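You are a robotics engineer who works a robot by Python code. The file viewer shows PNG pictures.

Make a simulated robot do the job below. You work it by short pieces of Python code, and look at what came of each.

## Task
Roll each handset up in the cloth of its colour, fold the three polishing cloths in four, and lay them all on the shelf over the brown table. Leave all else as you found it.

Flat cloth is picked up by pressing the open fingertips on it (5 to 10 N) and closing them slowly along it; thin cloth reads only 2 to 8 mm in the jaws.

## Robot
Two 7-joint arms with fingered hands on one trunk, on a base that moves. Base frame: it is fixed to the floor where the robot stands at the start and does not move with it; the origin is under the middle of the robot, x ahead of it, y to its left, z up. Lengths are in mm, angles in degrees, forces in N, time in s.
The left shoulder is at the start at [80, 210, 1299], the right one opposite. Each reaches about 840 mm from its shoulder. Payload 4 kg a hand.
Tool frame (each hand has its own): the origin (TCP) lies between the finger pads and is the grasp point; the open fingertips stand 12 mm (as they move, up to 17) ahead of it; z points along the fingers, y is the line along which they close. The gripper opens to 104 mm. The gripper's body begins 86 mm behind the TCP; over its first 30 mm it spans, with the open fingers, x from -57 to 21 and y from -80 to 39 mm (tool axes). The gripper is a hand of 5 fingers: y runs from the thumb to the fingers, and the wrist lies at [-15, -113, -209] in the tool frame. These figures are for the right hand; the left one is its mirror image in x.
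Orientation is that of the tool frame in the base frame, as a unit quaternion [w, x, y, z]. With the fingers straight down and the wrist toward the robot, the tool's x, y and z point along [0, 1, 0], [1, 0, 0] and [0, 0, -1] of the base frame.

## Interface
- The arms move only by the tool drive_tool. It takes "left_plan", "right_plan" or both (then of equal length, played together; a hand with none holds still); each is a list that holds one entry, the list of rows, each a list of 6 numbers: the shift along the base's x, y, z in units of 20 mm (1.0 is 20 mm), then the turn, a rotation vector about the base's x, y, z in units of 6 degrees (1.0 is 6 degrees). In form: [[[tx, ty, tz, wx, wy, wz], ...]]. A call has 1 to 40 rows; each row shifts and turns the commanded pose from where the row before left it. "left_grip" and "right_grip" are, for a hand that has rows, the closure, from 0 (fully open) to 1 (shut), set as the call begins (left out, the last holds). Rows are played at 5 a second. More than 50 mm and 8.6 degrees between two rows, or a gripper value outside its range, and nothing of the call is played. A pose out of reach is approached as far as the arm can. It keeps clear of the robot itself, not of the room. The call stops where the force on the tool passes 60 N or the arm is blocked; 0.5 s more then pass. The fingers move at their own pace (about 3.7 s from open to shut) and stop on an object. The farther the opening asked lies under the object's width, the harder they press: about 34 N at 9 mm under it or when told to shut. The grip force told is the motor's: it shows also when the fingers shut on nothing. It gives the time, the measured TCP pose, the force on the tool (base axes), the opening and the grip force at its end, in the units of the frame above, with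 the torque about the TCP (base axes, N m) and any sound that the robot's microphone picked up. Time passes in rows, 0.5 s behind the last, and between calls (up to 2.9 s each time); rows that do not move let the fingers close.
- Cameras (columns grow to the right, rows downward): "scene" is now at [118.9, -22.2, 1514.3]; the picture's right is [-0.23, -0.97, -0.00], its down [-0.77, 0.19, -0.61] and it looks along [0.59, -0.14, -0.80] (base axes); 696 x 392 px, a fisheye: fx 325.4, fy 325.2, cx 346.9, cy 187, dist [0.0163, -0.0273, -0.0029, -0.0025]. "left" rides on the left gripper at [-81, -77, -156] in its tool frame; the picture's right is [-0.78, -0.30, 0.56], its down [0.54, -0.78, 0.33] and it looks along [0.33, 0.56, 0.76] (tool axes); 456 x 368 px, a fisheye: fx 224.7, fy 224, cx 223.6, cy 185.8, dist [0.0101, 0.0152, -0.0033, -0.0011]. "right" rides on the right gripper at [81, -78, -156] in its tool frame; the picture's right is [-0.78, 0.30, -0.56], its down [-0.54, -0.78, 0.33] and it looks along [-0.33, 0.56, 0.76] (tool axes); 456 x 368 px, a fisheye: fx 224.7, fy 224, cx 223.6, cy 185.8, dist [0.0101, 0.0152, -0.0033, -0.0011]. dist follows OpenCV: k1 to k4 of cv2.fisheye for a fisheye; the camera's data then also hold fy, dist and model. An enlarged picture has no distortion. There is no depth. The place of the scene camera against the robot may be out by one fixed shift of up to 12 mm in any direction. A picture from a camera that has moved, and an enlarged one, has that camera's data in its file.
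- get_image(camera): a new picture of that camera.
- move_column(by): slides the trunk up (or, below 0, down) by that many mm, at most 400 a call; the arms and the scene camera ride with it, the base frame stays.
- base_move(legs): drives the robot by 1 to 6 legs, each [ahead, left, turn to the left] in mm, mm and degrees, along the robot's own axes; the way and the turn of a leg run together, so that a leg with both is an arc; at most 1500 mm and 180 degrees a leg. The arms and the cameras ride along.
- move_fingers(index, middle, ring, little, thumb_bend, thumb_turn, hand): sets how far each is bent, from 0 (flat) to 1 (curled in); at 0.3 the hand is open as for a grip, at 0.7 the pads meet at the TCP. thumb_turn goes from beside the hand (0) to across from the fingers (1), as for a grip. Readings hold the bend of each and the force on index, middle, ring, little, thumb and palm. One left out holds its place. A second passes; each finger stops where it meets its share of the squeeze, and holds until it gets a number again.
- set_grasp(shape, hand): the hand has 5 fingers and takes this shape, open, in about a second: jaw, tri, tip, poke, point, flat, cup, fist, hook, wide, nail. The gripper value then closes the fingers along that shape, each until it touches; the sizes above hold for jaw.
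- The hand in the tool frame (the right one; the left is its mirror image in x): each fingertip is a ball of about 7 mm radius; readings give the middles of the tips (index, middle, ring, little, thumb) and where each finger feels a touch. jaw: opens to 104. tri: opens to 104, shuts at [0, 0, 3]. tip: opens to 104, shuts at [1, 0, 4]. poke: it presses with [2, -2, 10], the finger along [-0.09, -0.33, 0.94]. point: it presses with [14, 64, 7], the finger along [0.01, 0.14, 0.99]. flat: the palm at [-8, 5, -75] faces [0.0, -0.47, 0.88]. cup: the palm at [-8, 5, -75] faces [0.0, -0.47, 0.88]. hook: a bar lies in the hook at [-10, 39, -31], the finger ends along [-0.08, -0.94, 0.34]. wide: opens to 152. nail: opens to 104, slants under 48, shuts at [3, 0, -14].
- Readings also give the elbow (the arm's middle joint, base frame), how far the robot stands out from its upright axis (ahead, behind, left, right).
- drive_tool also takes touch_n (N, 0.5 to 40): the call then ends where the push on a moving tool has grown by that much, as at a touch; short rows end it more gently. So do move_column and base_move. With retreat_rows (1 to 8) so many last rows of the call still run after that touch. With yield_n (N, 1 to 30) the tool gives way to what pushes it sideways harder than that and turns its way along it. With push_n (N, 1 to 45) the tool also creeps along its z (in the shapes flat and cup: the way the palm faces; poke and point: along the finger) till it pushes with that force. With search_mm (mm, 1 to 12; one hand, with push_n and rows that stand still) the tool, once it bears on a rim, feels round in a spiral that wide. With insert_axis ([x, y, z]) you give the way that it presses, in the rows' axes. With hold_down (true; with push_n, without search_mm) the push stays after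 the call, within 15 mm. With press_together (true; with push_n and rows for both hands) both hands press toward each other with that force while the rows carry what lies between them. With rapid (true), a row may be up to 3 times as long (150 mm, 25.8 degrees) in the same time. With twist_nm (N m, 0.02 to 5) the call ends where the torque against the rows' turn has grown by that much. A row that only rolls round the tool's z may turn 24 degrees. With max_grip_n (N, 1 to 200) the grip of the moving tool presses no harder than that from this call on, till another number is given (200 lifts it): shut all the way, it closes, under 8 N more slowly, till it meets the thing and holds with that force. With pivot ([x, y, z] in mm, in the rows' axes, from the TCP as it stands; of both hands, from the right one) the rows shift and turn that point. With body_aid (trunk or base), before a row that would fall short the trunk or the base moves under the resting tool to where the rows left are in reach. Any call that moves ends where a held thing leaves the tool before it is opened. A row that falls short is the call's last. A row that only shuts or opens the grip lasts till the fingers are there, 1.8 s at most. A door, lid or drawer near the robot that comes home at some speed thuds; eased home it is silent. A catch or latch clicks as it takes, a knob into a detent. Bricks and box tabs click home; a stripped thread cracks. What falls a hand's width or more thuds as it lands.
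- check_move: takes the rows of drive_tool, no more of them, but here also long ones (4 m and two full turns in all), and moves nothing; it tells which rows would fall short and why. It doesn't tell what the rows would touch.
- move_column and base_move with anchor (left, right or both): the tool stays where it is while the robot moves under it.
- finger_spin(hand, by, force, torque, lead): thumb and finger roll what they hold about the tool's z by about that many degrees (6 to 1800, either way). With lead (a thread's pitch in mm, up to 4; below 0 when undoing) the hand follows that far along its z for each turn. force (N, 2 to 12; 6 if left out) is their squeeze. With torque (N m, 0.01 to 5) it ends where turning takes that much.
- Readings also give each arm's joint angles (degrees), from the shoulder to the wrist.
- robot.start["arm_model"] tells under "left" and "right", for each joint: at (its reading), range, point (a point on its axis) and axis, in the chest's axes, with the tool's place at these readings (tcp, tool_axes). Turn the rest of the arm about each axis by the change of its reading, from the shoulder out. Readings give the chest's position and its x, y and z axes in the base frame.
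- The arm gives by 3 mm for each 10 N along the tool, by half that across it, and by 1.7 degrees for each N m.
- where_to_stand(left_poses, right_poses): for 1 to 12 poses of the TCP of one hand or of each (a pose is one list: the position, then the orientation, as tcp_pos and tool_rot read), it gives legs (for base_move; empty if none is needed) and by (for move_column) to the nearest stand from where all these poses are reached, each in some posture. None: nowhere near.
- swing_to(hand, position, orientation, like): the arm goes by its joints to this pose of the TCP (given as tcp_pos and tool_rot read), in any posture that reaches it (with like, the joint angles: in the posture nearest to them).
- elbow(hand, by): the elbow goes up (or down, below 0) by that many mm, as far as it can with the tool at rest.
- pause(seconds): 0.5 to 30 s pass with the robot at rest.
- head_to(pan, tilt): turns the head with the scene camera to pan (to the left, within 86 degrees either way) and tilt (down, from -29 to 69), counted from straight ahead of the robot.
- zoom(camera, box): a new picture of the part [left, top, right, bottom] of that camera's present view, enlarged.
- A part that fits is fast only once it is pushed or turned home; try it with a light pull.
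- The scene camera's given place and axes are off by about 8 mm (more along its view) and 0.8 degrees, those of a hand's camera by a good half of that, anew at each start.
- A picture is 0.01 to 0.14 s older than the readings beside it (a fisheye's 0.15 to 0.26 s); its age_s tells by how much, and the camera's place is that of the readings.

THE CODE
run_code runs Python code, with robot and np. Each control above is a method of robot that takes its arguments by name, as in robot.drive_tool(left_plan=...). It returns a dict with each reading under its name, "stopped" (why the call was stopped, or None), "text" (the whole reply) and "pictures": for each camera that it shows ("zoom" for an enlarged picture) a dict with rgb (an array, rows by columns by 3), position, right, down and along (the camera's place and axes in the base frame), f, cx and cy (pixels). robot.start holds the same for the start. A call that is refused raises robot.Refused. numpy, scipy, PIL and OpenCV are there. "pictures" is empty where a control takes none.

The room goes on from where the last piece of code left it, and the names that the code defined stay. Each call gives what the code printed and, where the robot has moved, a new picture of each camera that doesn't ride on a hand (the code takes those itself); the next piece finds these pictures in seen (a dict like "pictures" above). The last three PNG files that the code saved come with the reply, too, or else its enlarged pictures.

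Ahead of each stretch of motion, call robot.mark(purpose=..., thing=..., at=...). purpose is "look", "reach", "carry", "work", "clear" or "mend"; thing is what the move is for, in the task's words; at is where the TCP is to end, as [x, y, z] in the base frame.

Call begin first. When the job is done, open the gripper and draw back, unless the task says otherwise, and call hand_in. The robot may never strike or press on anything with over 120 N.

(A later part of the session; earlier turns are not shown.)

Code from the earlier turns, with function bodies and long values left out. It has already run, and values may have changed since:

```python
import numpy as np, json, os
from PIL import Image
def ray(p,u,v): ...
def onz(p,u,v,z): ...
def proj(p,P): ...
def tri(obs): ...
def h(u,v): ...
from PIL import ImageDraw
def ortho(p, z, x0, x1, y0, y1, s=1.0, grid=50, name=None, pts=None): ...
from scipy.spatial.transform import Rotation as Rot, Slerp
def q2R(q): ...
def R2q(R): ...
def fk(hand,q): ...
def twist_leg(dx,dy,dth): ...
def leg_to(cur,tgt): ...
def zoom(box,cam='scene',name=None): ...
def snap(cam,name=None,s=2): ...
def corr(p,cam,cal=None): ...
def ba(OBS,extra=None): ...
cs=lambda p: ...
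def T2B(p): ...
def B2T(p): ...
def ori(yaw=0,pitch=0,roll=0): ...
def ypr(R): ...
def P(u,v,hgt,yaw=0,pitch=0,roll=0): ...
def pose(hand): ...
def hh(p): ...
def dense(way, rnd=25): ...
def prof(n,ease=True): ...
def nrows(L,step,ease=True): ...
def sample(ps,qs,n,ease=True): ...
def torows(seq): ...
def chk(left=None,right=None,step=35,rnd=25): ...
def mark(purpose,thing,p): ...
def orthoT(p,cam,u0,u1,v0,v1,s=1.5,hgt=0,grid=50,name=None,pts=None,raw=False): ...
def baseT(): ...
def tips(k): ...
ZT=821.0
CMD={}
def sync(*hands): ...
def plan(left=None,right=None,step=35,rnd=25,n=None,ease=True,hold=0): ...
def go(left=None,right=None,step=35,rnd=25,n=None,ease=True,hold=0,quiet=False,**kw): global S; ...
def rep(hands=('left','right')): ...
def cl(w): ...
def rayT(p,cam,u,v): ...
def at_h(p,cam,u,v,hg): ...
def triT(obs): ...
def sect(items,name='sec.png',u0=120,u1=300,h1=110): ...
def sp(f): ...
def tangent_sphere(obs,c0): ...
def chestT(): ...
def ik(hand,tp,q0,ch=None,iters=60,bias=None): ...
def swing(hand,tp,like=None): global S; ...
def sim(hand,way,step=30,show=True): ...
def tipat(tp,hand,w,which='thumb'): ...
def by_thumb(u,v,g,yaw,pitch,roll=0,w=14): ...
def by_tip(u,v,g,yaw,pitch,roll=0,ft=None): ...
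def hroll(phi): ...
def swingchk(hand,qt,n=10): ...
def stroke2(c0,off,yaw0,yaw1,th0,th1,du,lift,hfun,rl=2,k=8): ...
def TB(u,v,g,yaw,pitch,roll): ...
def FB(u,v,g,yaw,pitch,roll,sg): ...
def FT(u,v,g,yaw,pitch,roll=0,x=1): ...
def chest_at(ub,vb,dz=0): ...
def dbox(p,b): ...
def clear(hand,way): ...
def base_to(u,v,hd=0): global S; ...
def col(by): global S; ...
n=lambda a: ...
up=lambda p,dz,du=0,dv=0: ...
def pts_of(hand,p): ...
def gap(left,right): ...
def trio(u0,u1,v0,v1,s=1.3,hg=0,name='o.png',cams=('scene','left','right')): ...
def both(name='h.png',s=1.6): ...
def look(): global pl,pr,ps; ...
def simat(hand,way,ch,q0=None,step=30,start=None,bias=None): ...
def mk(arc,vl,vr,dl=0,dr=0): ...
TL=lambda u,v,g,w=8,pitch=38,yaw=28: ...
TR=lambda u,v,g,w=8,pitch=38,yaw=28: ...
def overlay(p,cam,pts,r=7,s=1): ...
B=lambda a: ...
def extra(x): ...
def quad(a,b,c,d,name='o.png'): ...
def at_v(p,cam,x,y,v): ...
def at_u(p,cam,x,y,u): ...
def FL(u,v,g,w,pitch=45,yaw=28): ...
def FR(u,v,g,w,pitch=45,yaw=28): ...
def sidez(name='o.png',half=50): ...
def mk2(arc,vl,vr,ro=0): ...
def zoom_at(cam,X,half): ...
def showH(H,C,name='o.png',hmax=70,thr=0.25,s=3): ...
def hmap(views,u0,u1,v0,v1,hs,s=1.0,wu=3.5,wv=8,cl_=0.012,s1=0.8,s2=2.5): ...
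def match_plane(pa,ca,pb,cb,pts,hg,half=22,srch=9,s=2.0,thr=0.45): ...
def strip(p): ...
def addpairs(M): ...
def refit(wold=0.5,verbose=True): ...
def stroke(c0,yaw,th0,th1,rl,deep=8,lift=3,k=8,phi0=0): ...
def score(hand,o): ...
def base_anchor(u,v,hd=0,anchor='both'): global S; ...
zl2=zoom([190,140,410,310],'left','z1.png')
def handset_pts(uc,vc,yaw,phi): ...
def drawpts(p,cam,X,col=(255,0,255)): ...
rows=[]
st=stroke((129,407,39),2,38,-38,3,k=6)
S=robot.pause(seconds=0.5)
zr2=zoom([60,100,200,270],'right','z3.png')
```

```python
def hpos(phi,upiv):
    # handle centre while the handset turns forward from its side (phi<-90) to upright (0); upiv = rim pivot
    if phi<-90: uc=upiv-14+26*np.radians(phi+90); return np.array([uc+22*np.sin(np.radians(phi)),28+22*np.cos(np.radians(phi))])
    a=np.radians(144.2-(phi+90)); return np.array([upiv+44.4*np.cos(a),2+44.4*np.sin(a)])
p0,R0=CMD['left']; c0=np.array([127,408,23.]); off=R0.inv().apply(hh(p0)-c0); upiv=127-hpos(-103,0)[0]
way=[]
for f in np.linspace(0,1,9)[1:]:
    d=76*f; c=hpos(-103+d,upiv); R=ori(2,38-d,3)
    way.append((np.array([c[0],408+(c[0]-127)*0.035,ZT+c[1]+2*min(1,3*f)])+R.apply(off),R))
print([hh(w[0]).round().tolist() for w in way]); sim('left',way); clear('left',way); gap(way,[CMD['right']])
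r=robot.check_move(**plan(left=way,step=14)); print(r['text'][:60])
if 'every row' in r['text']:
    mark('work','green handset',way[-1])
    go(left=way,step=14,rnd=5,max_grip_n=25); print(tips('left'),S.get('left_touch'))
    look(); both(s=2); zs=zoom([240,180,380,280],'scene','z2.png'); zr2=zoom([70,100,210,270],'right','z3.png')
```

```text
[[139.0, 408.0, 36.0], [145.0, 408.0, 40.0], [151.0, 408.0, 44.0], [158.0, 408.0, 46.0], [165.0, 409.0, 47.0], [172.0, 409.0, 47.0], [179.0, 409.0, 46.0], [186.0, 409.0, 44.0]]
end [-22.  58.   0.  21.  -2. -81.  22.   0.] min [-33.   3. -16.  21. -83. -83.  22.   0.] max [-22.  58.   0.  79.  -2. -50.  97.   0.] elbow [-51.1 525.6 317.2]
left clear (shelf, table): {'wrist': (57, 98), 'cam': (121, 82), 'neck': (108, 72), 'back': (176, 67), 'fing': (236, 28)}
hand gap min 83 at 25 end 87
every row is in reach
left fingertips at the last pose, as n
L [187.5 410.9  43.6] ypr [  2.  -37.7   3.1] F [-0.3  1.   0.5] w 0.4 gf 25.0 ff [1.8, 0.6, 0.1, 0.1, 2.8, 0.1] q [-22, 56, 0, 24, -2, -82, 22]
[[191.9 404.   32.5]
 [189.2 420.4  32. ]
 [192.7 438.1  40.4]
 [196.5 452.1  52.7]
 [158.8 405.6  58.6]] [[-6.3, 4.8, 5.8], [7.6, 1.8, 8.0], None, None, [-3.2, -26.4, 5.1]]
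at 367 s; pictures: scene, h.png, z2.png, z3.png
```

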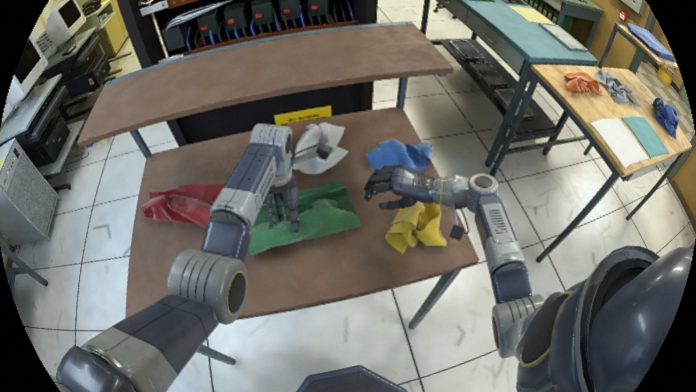

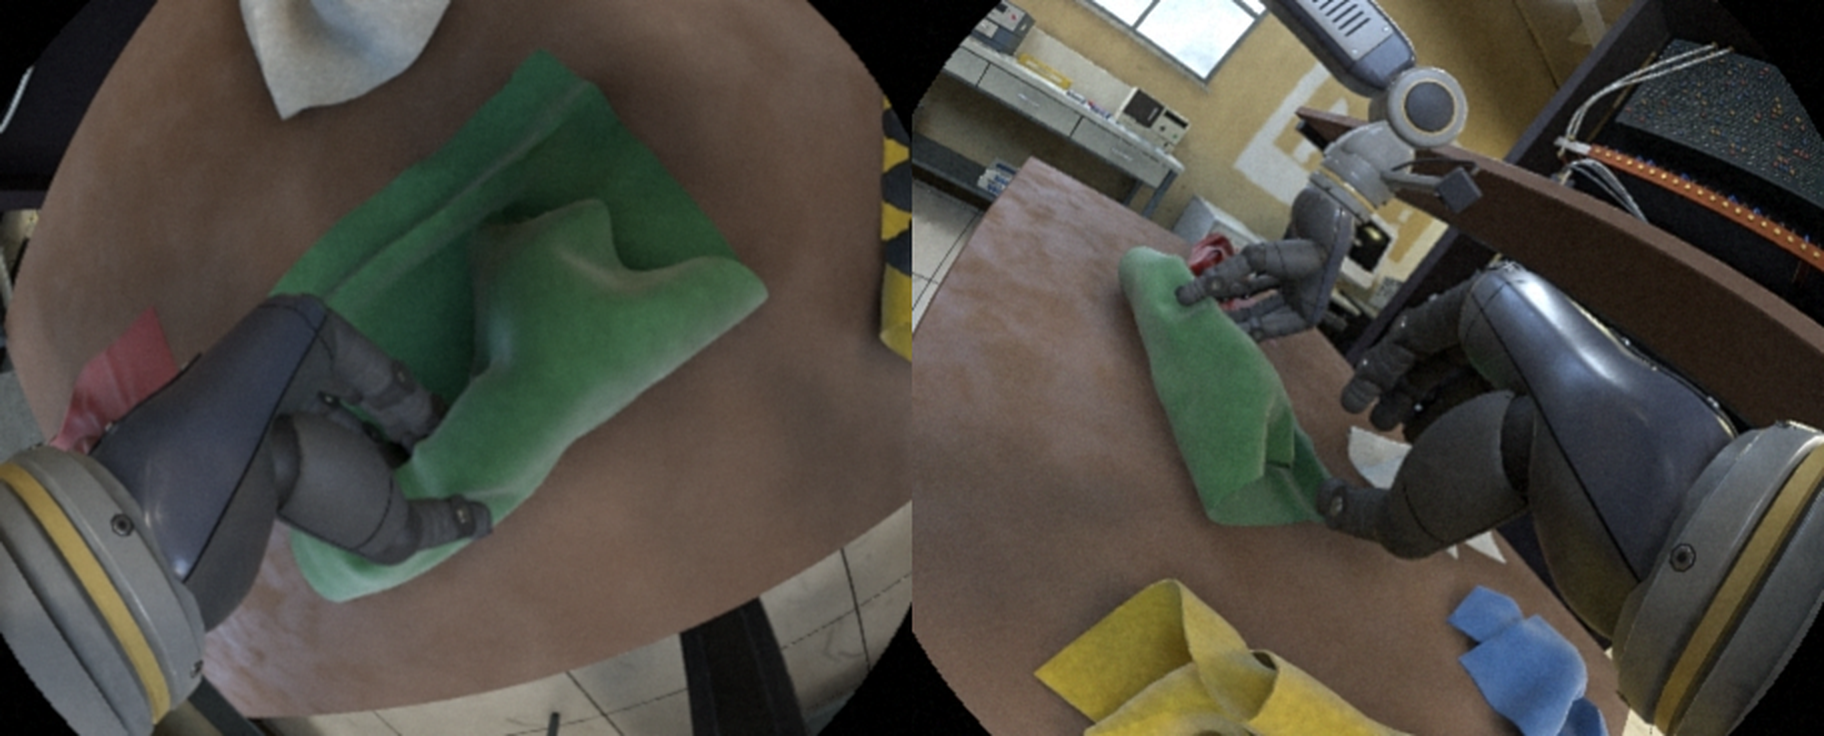

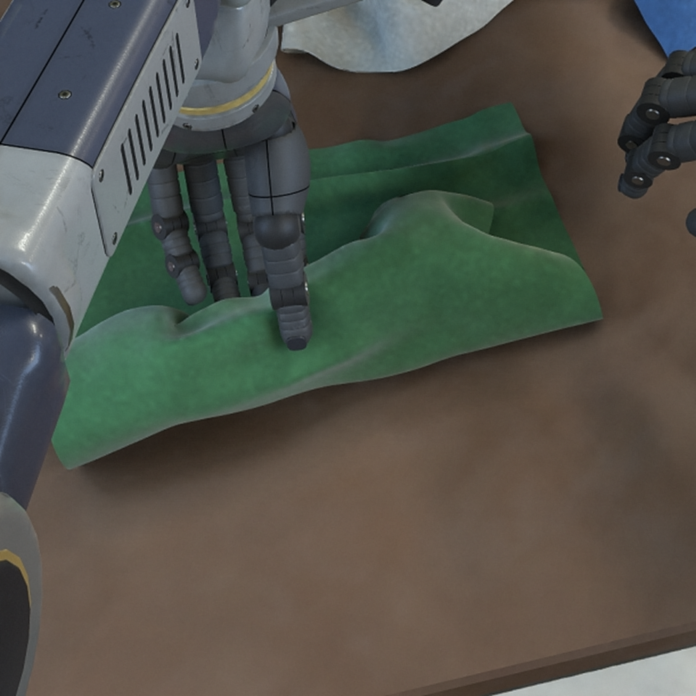

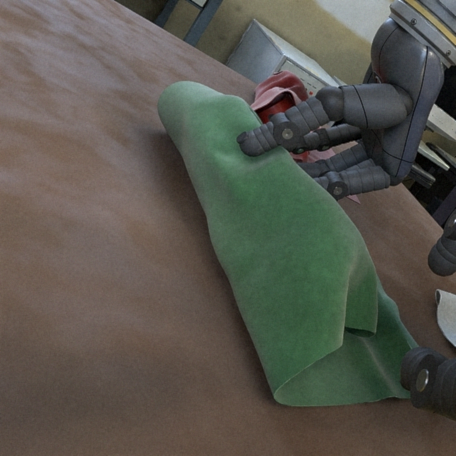

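```python
za=zoom_at('right',[200,310,20],35); zb=zoom_at('left',[215,345,20],70)
Image.fromarray(np.hstack([za['rgb'],zb['rgb']])).resize((1600,800),Image.LANCZOS).save('h.png')
ps=zs; trio(90,350,230,580,s=1.8,hg=1,cams=('scene','left'))
```

```text
at 367 s; pictures: h.png, o.png
```

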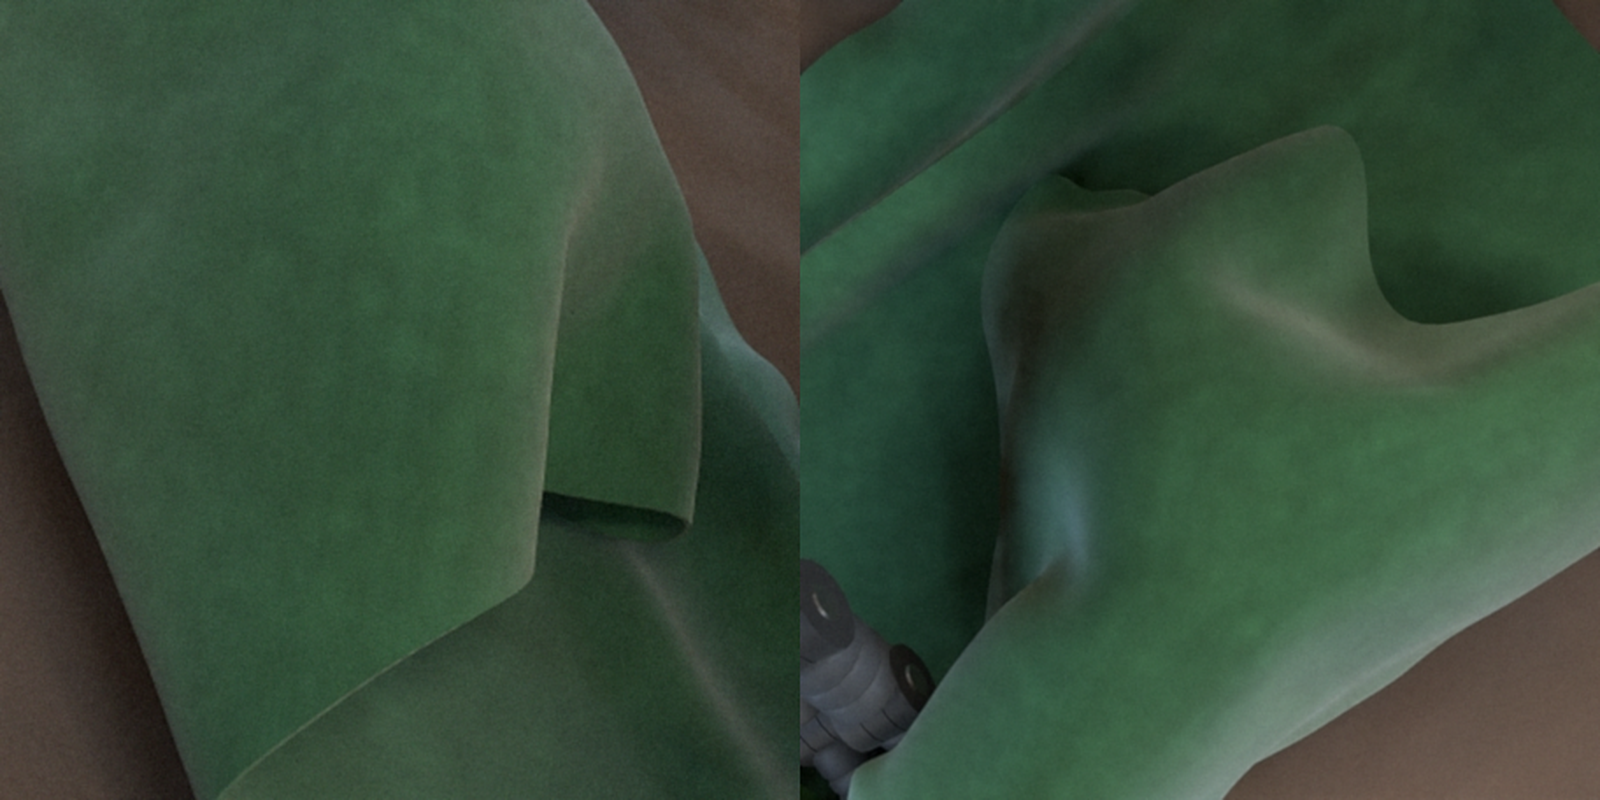

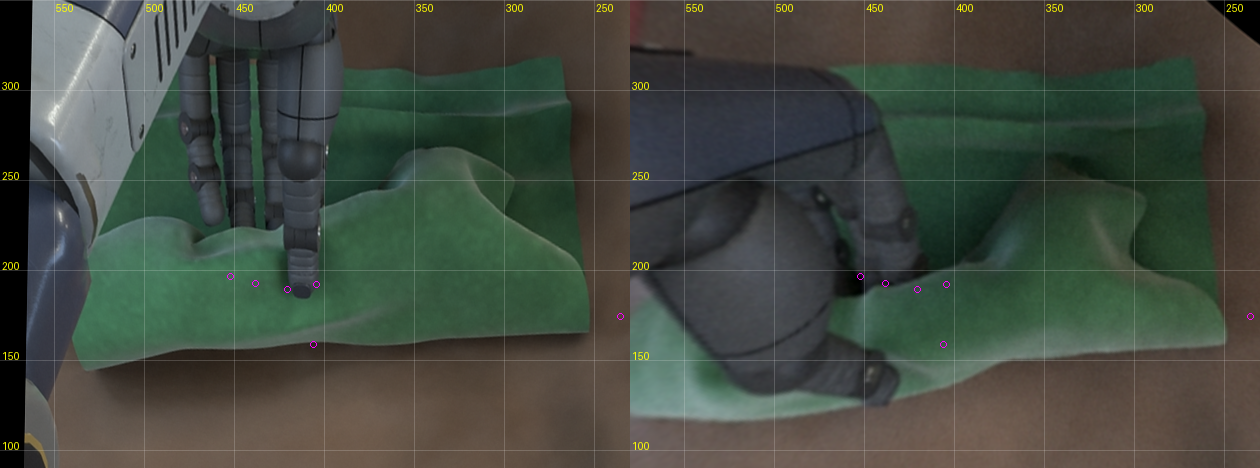

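```python
p0,R0=CMD['left']; c0=np.array([175,411,45.]); off=R0.inv().apply(hh(p0)-c0)
def HP(u,hg,yaw,pitch,v=411): 
    R=ori(yaw,pitch,3); return (np.array([u,v,ZT+hg])+R.apply(off),R)
way=[HP(150,62,-1,-40),HP(118,74,-5,-44)]
sim('left',way); clear('left',way)
mark('work','green handset',way[-1])
go(left=way,step=16); print(tips('left'),S.get('left_touch'))
look(); both(s=2); zs=zoom([240,180,380,280],'scene','z2.png'); zr2=zoom([50,90,200,270],'right','z3.png')
```

```text
end [-24.  49.  -0.  41.  -0. -97.  17.   0.] min [-24.  49.  -0.  22.  -2. -97.  17.   0.] max [-22.  57.   0.  41.  -0. -81.  22.   0.] elbow [-80.9 529.1 281.6]
left clear (shelf, table): {'wrist': (57, 223), 'cam': (121, 187), 'neck': (108, 166), 'back': (175, 72), 'fing': (244, 28)}
L [129.8 409.1  71. ] ypr [ -4.7 -43.8   3.3] F [ 2.1 -0.2 -2.4] w 0.4 gf 25.1 ff [2.0, 0.8, 0.1, 0.0, 2.8, 0.1] q [-24, 48, 0, 42, 0, -98, 17]
[[132.6 401.4  58.5]
 [131.4 418.5  59.3]
 [137.6 435.4  68.4]
 [144.6 448.8  79.1]
 [102.4 407.1  89. ]] [[-7.0, 4.2, 6.8], [8.3, 2.7, 8.1], None, None, [-2.4, -25.7, 4.7]]
at 369 s; pictures: scene, h.png, z2.png, z3.png
```

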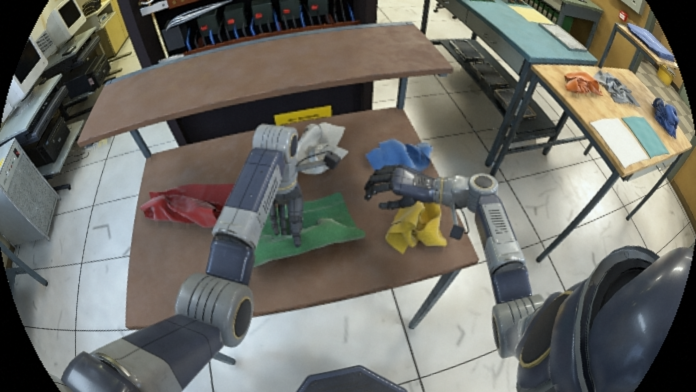

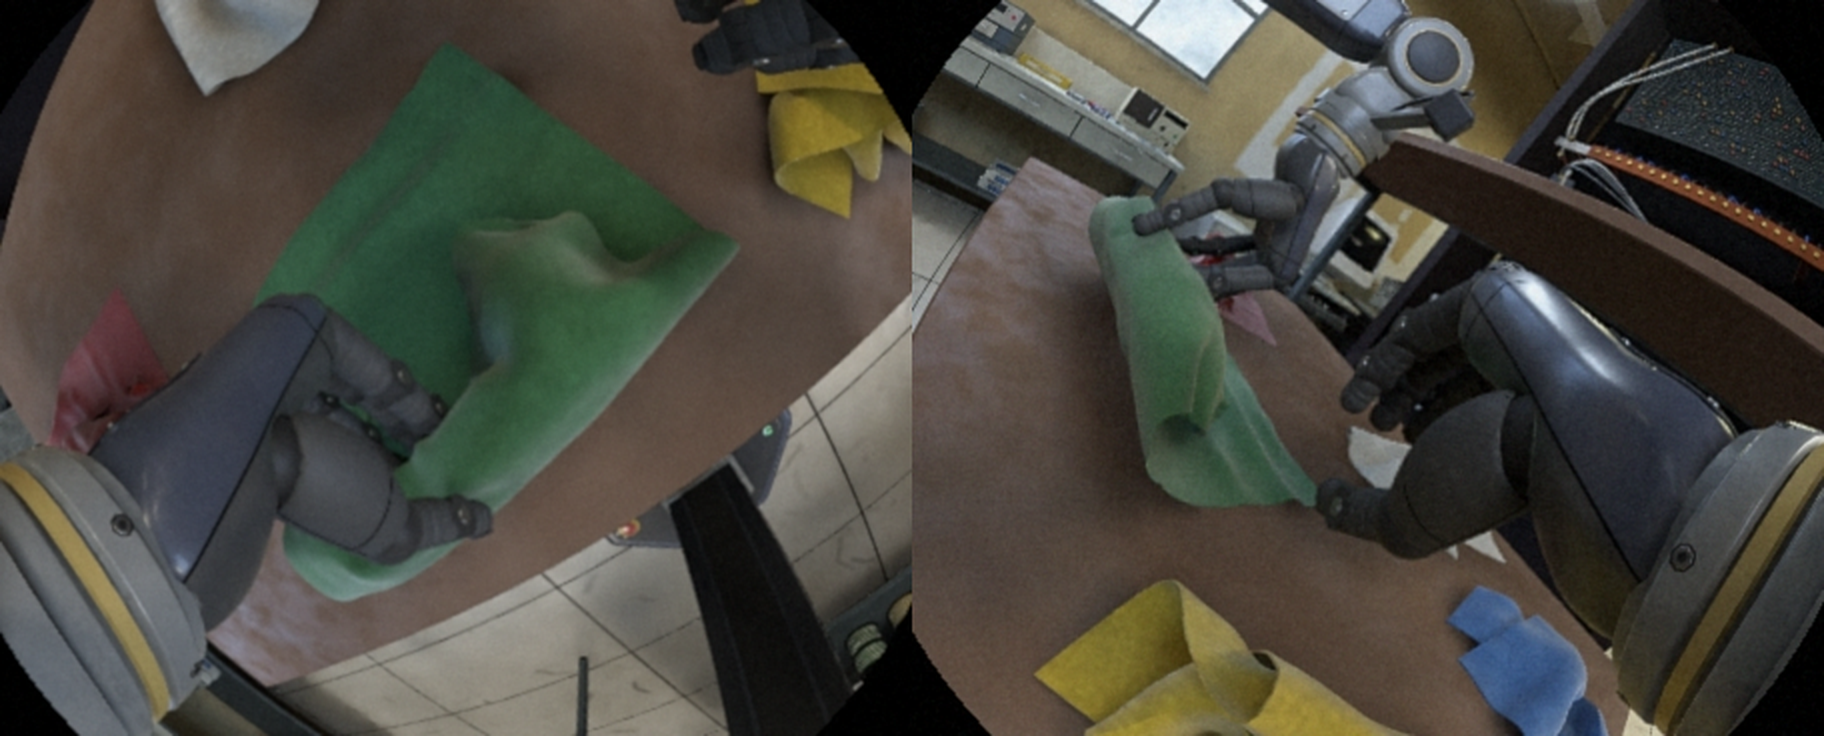

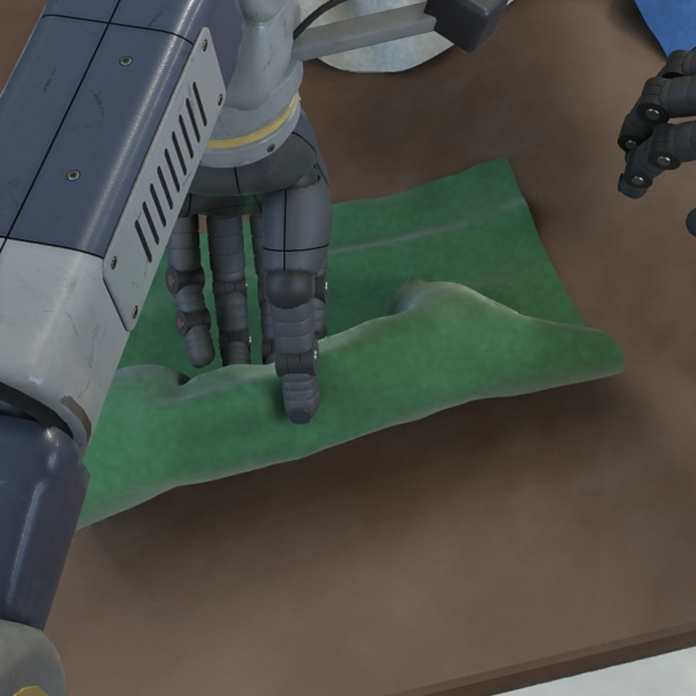

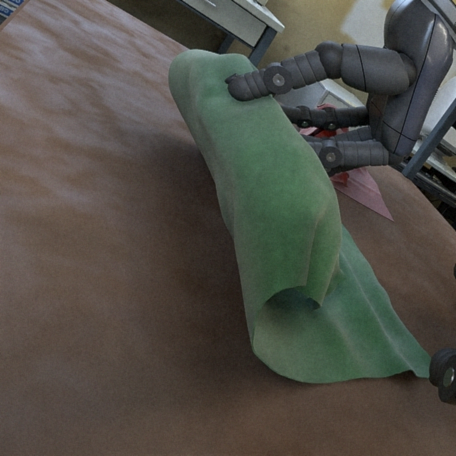

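```python
def handset_at(c,yaw,phi,tilt=0):
    pts=[]
    for s_ in (-74,74):
        for a in np.radians(np.arange(0,360,10)):
            for r_,z_ in [(26,-14),(26,0),(18.4,18.4)]: pts.append([r_*np.cos(a),s_+r_*np.sin(a),z_-22])
    for y in np.arange(-64,65,16):
        for a in np.radians(np.arange(0,360,20)): pts.append([13*np.cos(a),y,-9*(y/64)**2+13*np.sin(a)])
    return (Rot.from_euler('z',yaw,degrees=True)*Rot.from_euler('x',tilt,degrees=True)*Rot.from_euler('y',phi,degrees=True)).apply(np.array(pts,float))+c
def drawpts(p,cam,X,col=(255,0,255),size=456):
    q=corr(p,cam); I=Image.fromarray(p['rgb']); k=size/I.width; I=I.resize((size,int(I.height*k))); d=ImageDraw.Draw(I)
    for uv in proj(q,T2B(X+[0,0,ZT]))*k: d.rectangle([float(uv[0]),float(uv[1]),float(uv[0])+1,float(uv[1])+1],fill=col)
    return I
zl2=zoom([170,70,400,300],'left')
rows=[]
for p,c in ((zr2,'right'),(zl2,'left'),(zs,'scene')):
    rows.append(np.hstack([np.array(drawpts(p,c,handset_at(np.array([117,411,74.]),2,ph))) for ph in (-20,-50,-85)]))
Image.fromarray(np.vstack(rows)).save('o.png')
```

```text
at 369 s; pictures: o.png
```

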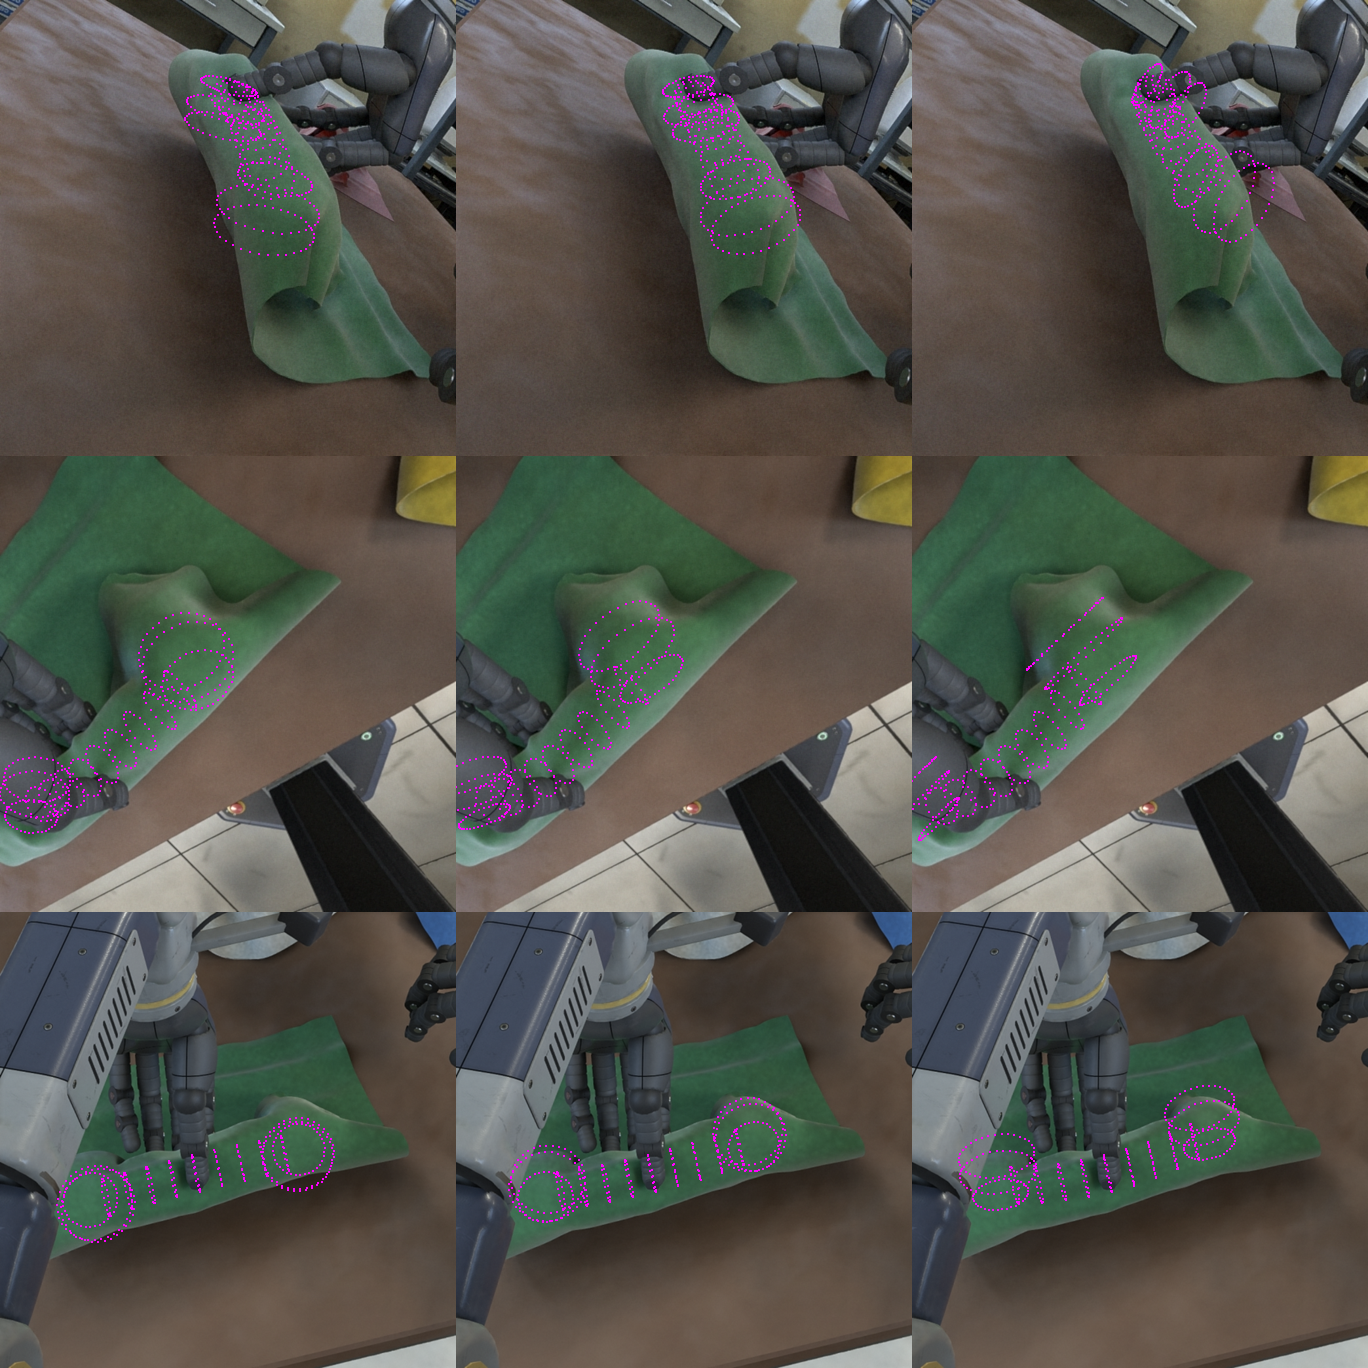

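```python
way=[HP(135,55,-7,-46),HP(156,43,-8,-48)]
sim('left',way); clear('left',way)
mark('work','green handset',way[-1])
go(left=way,step=12); print(tips('left'),S.get('left_touch'))
look(); both(s=2); zs=zoom([240,180,380,280],'scene','z2.png'); zr2=zoom([50,90,200,270],'right','z3.png')
```

```text
end [-22.  75.  -0.   2.   1. -72.  12. 108.] min [-24.  49.  -0.   2.   0. -97.  12.   0.] max [-22.  75.  -0.  41.   1. -72.  17. 108.] elbow [-12.3 507.3 396.5]
left clear (shelf, table): {'wrist': (41, 209), 'cam': (134, 175), 'neck': (111, 153), 'back': (186, 57), 'fing': (253, 15)}
L [162.8 408.9  42.3] ypr [ -8.  -47.3   2.7] F [-0.3  0.5 -0.4] w 0.0 gf 25.0 ff [0.4, 0.5, 0.0, 0.1, 2.8, 0.0] q [-22, 66, 0, 4, 1, -80, 12]
['left hand out of reach, approached as far as the arm can: row 6 (row 6: joint 4 at its end (1 is at the shoulder); short by 3.0 mm and 0.0 degrees)']
[[164.5 401.1  29.6]
 [164.2 418.2  30.5]
 [172.1 434.8  38.4]
 [180.  447.8  49.4]
 [136.7 410.2  63.1]] [[-7.4, 4.6, 5.8], [8.1, 1.5, 7.6], None, None, [-0.6, -27.1, 4.8]]
at 371 s; pictures: scene, h.png, z2.png, z3.png
```

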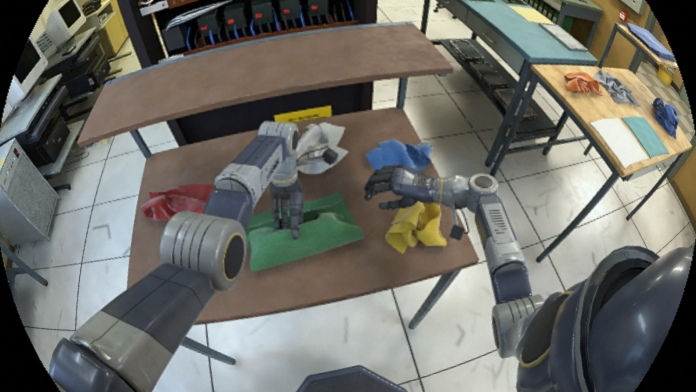

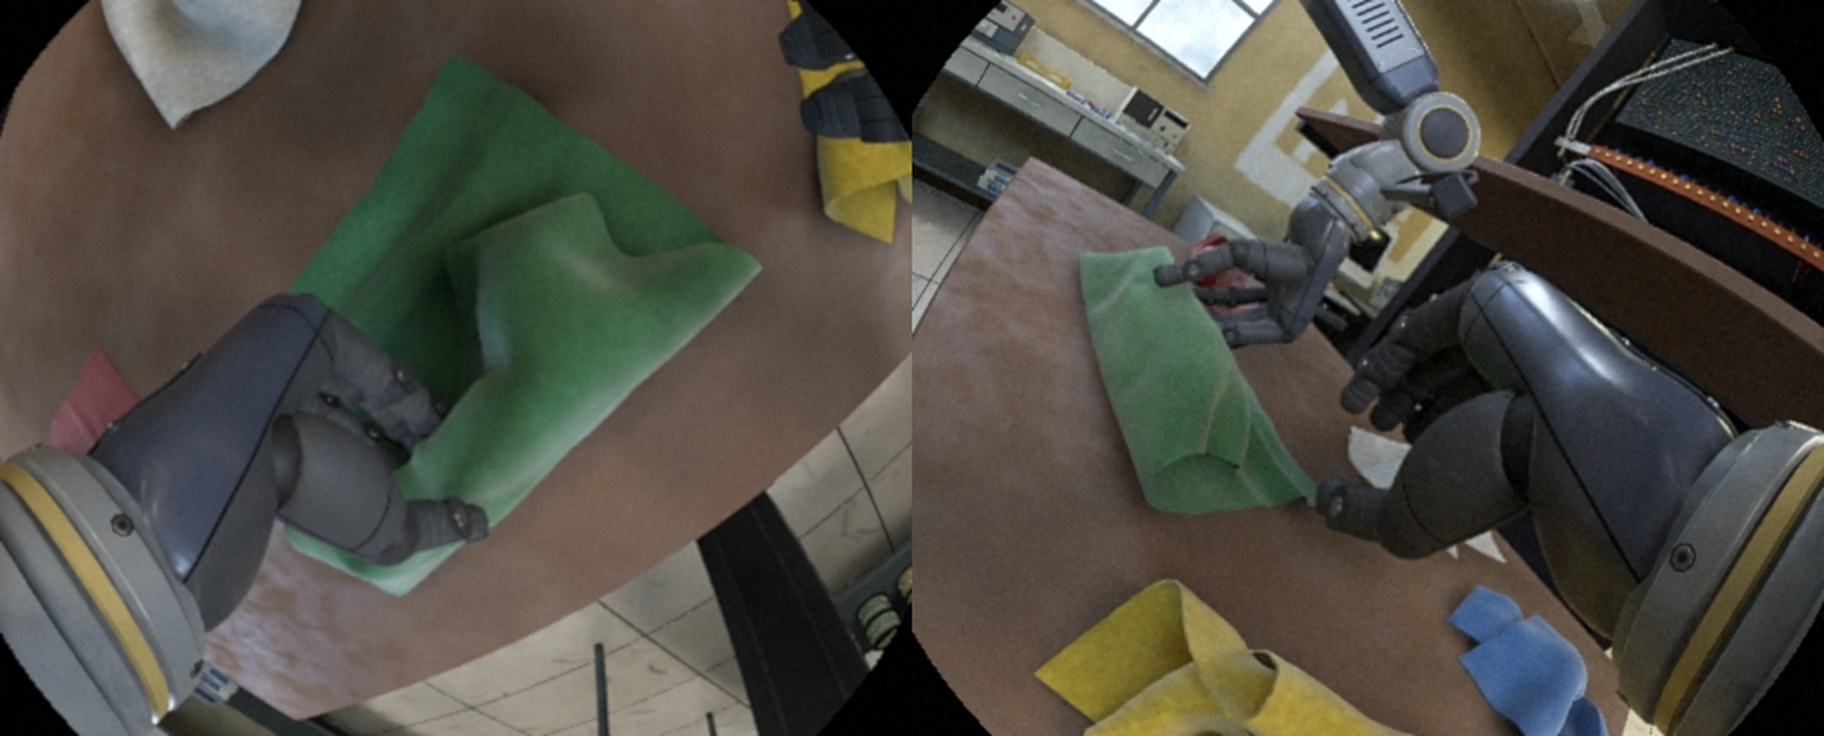

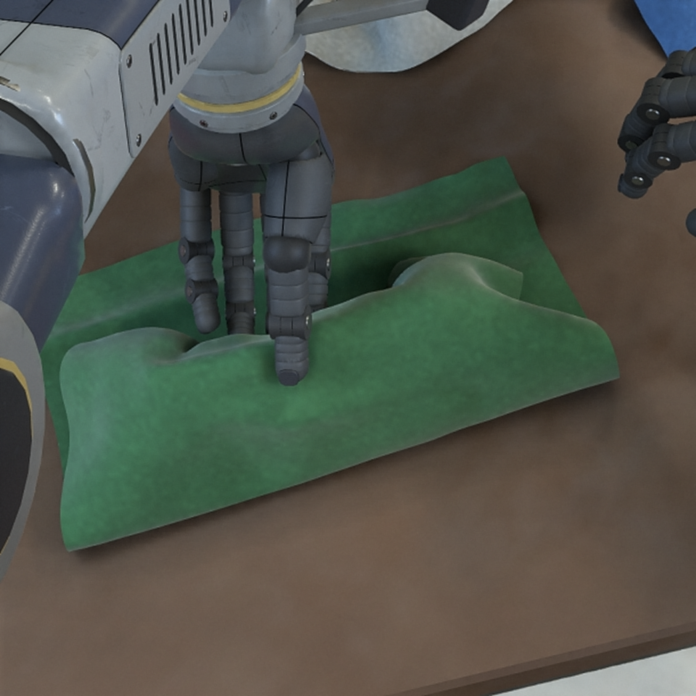

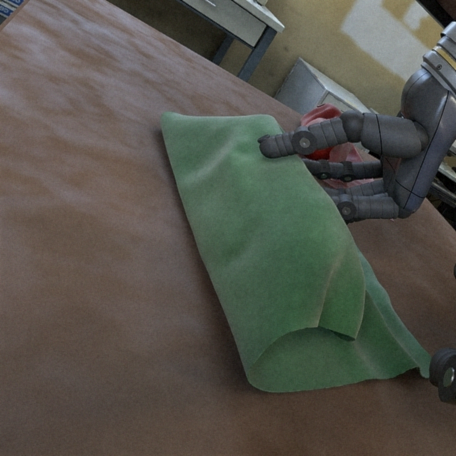

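```python
sync('left')
mark('reach','green handset',P(158,408,62,-4,20,3))
go(left=[P(163,409,43,-8,-45,3)],left_grip=cl(60),n=2,hold=3,quiet=True)
go(left=[P(168,409,56,-7,-25,3),P(160,408,72,-5,5,3),P(150,408,76,-3,22,3)],n=10)
look(); both(s=2); zs=zoom([240,180,380,280],'scene','z2.png'); zr2=zoom([50,90,200,270],'right','z3.png')
```

```text
L [148.4 409.   76.3] ypr [-3.  22.   2.9] F [ 1.  -0.5 -0.4] w 61.9 gf 0.1 ff [0.1, 0.0, 0.0, 0.0, 0.1, 0.0] q [-29, 6, -11, 88, -44, -51, 52]
at 376 s; pictures: scene, h.png, z2.png, z3.png
```

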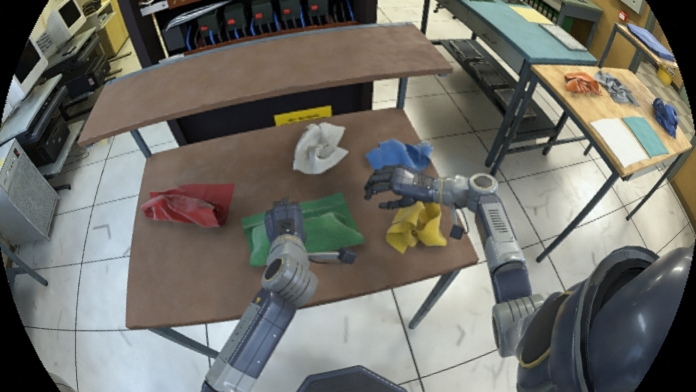

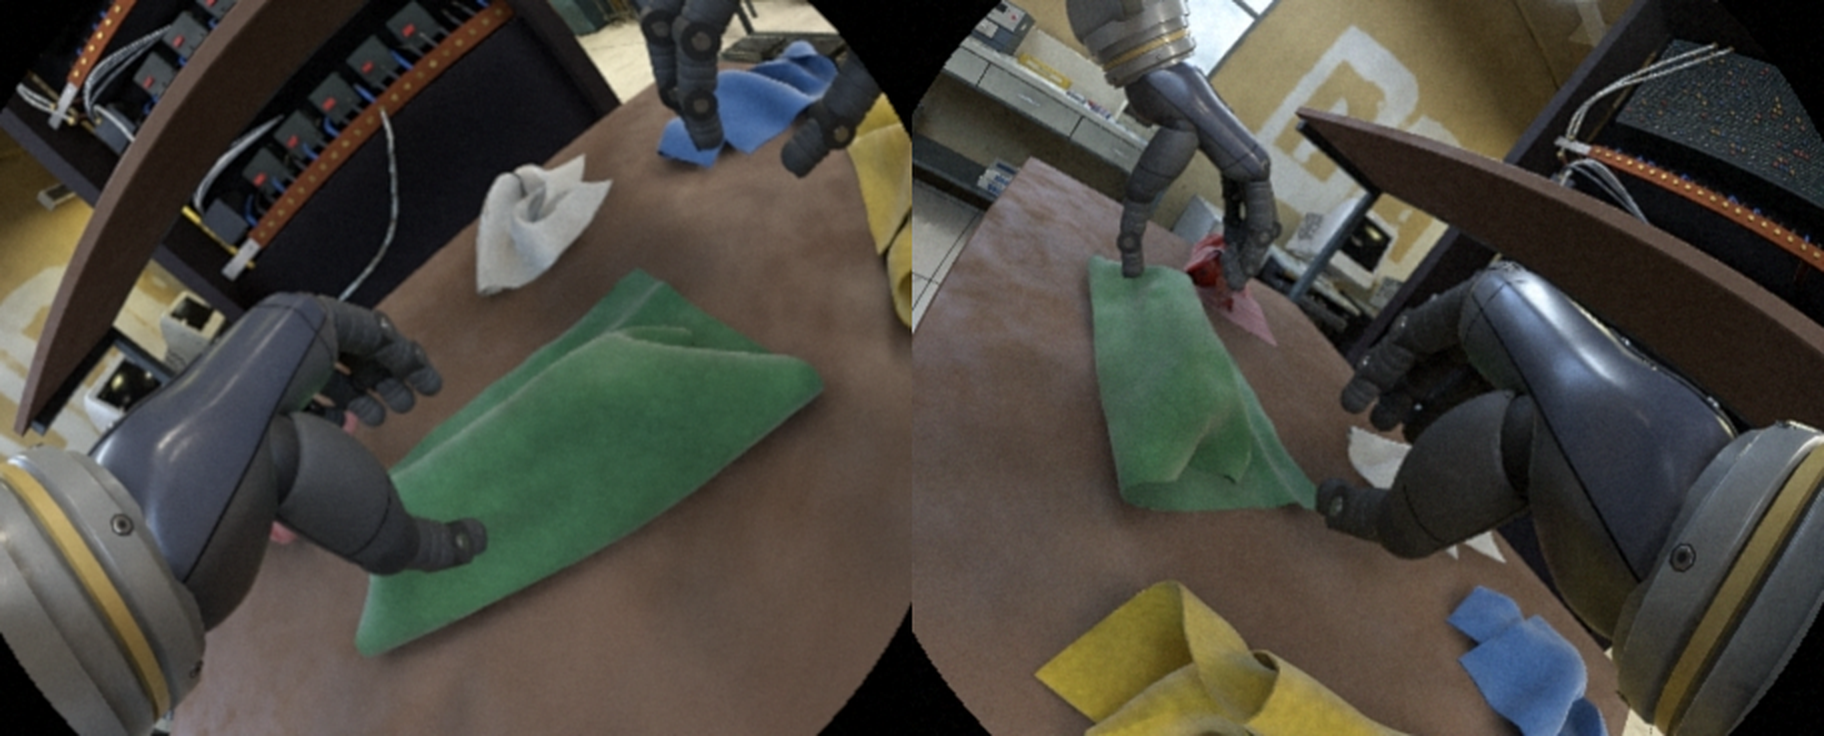

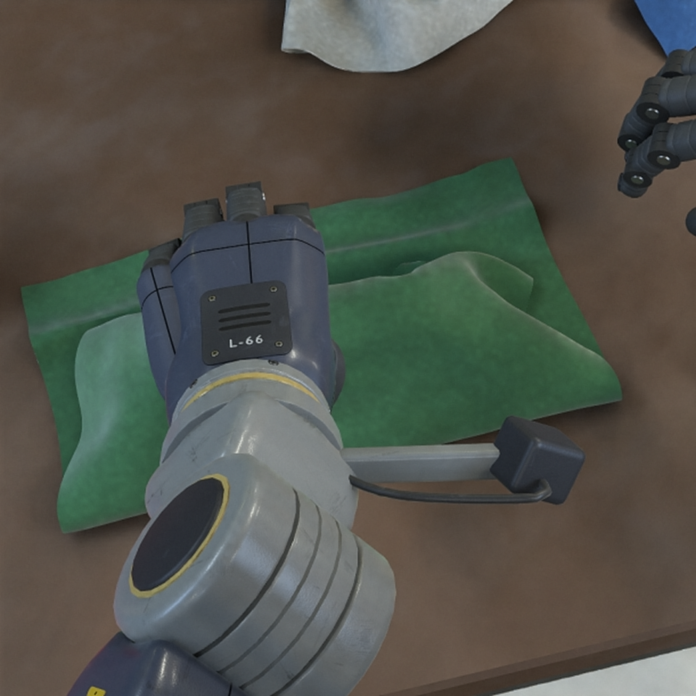

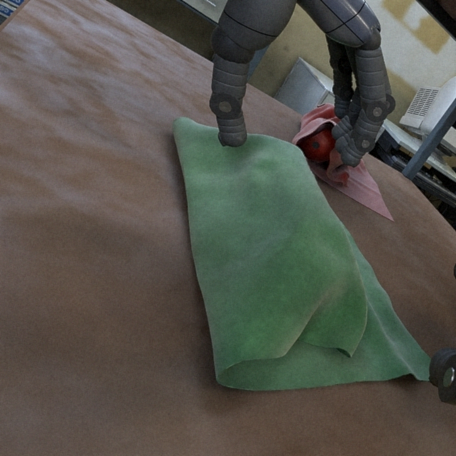

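```python
zl2=zoom([170,120,420,340],'left')
rows=[]
for p,c in ((zr2,'right'),(zl2,'left'),(zs,'scene')):
    rows.append(np.hstack([np.array(drawpts(p,c,handset_at(np.array([uc,411,hc]),2,ph))) for uc,hc,ph in ((172,39,0),(140,17,-120),(150,30,-90))]))
Image.fromarray(np.vstack(rows)).save('o.png')
ps=zs; trio(70,320,230,580,s=1.8,hg=1,cams=('scene','left'),name='s.png')
```

```text
at 376 s; pictures: o.png, s.png
```

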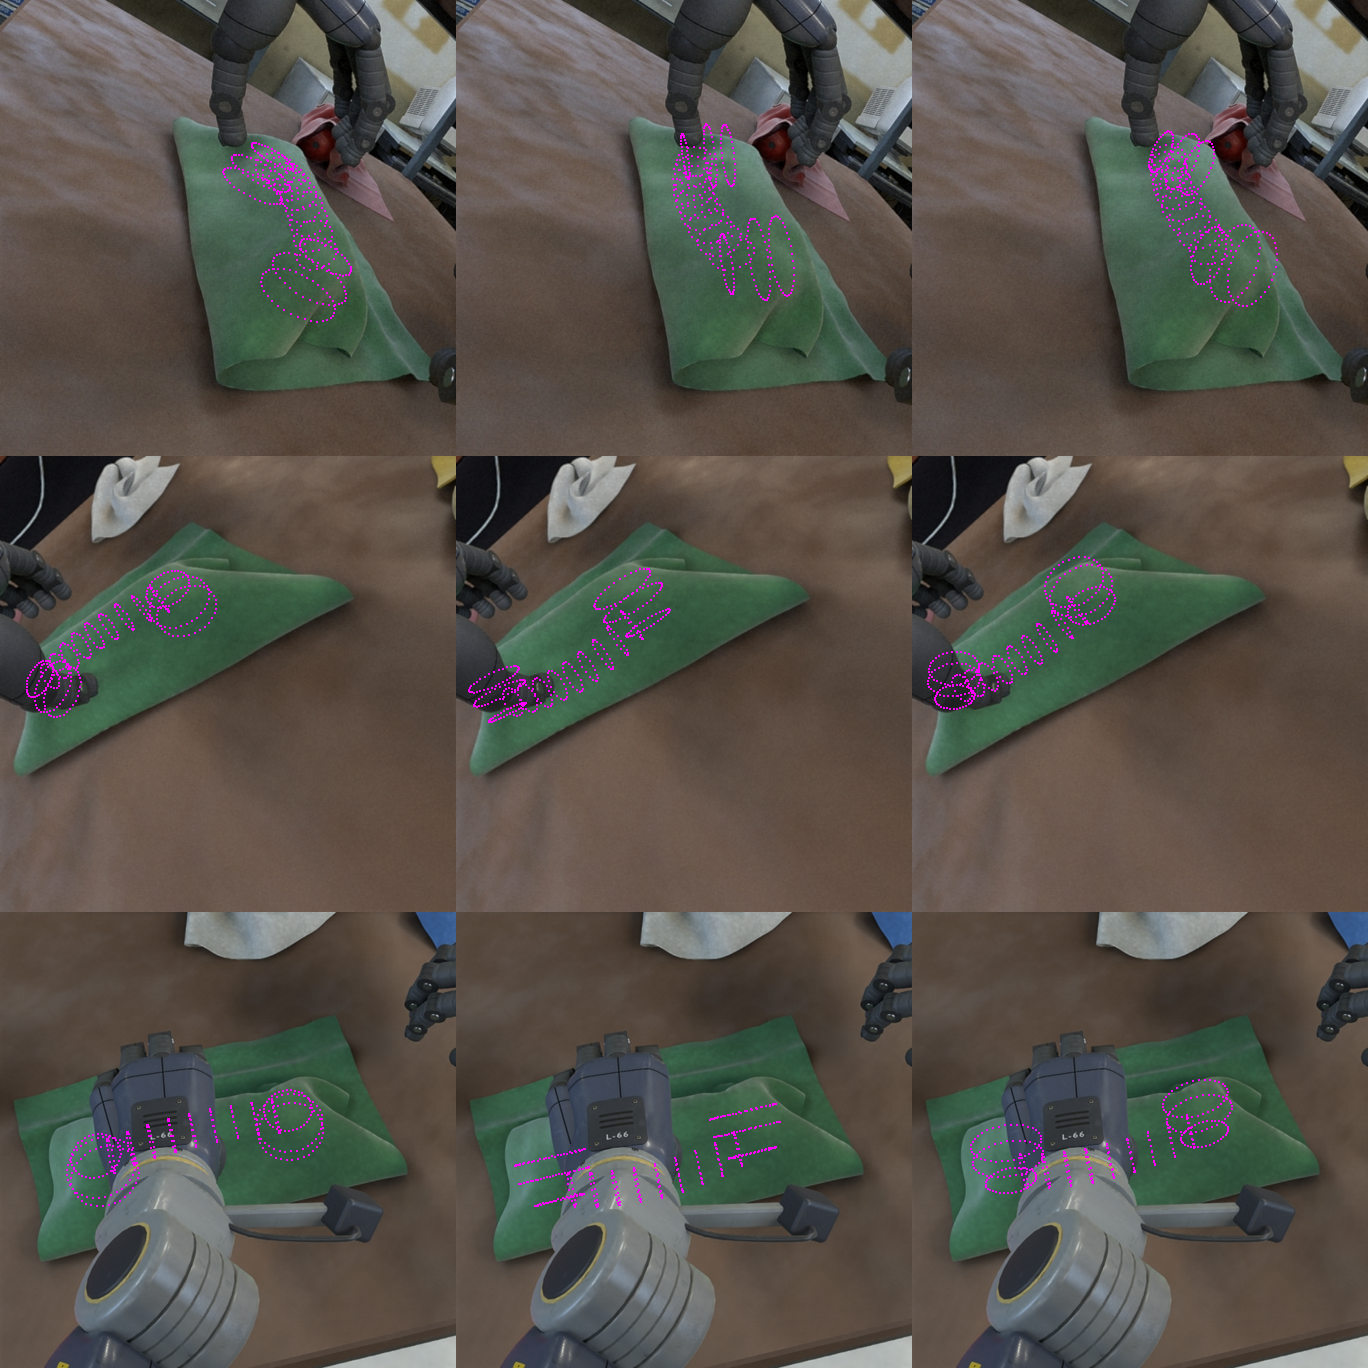

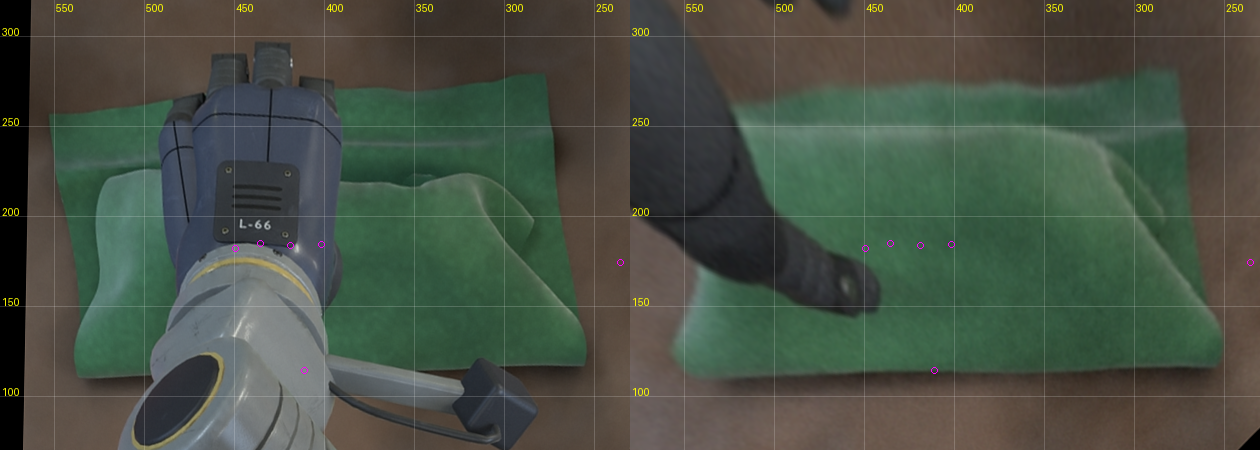

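```python
g=P(177,408,35,-1,28,3)
mark('reach','green handset',g)
go(left=[P(168,408,66,-1,26,3),g],left_grip=cl(50),n=5,rnd=15,quiet=True)
go(left=[g],left_grip=1,max_grip_n=22,n=1,hold=7)
def handle_from_touch(k):
    p,R=pose(k); out=[]
    for t,c in zip(S.get(k+'_touch') or [],S[k+'_fingertips']):
        if t is None: continue
        a=hh(p+R.apply(t)); b=hh(p+R.apply(c)); d=a-b; d[1]=0; out.append(np.r_[a, (a+13*d/np.linalg.norm(d))[[0,2]]])
    return np.round(out,1)
print(tips('left'),handle_from_touch('left'))
look(); both(s=2); zs=zoom([240,180,380,280],'scene','z2.png'); zr2=zoom([50,90,200,270],'right','z3.png')
```

```text
L [175.4 409.2  36.1] ypr [-1.1 27.8  3. ] F [0.9 0.6 3.1] w 18.6 gf 20.4 ff [0.5, 0.2, 0.0, 0.1, 21.4, 0.0] q [-29, 8, -11, 74, -60, -42, 72]
[[189.1 402.3  38.1]
 [187.3 421.6  38.3]
 [185.  436.1  40.8]
 [181.7 451.5  54.7]
 [150.3 407.8  18. ]] [[183.8 401.4  37.1 171.   34.6]
 [153.4 408.1  21.  162.8  30. ]]
at 381 s; pictures: scene, h.png, z2.png, z3.png
```

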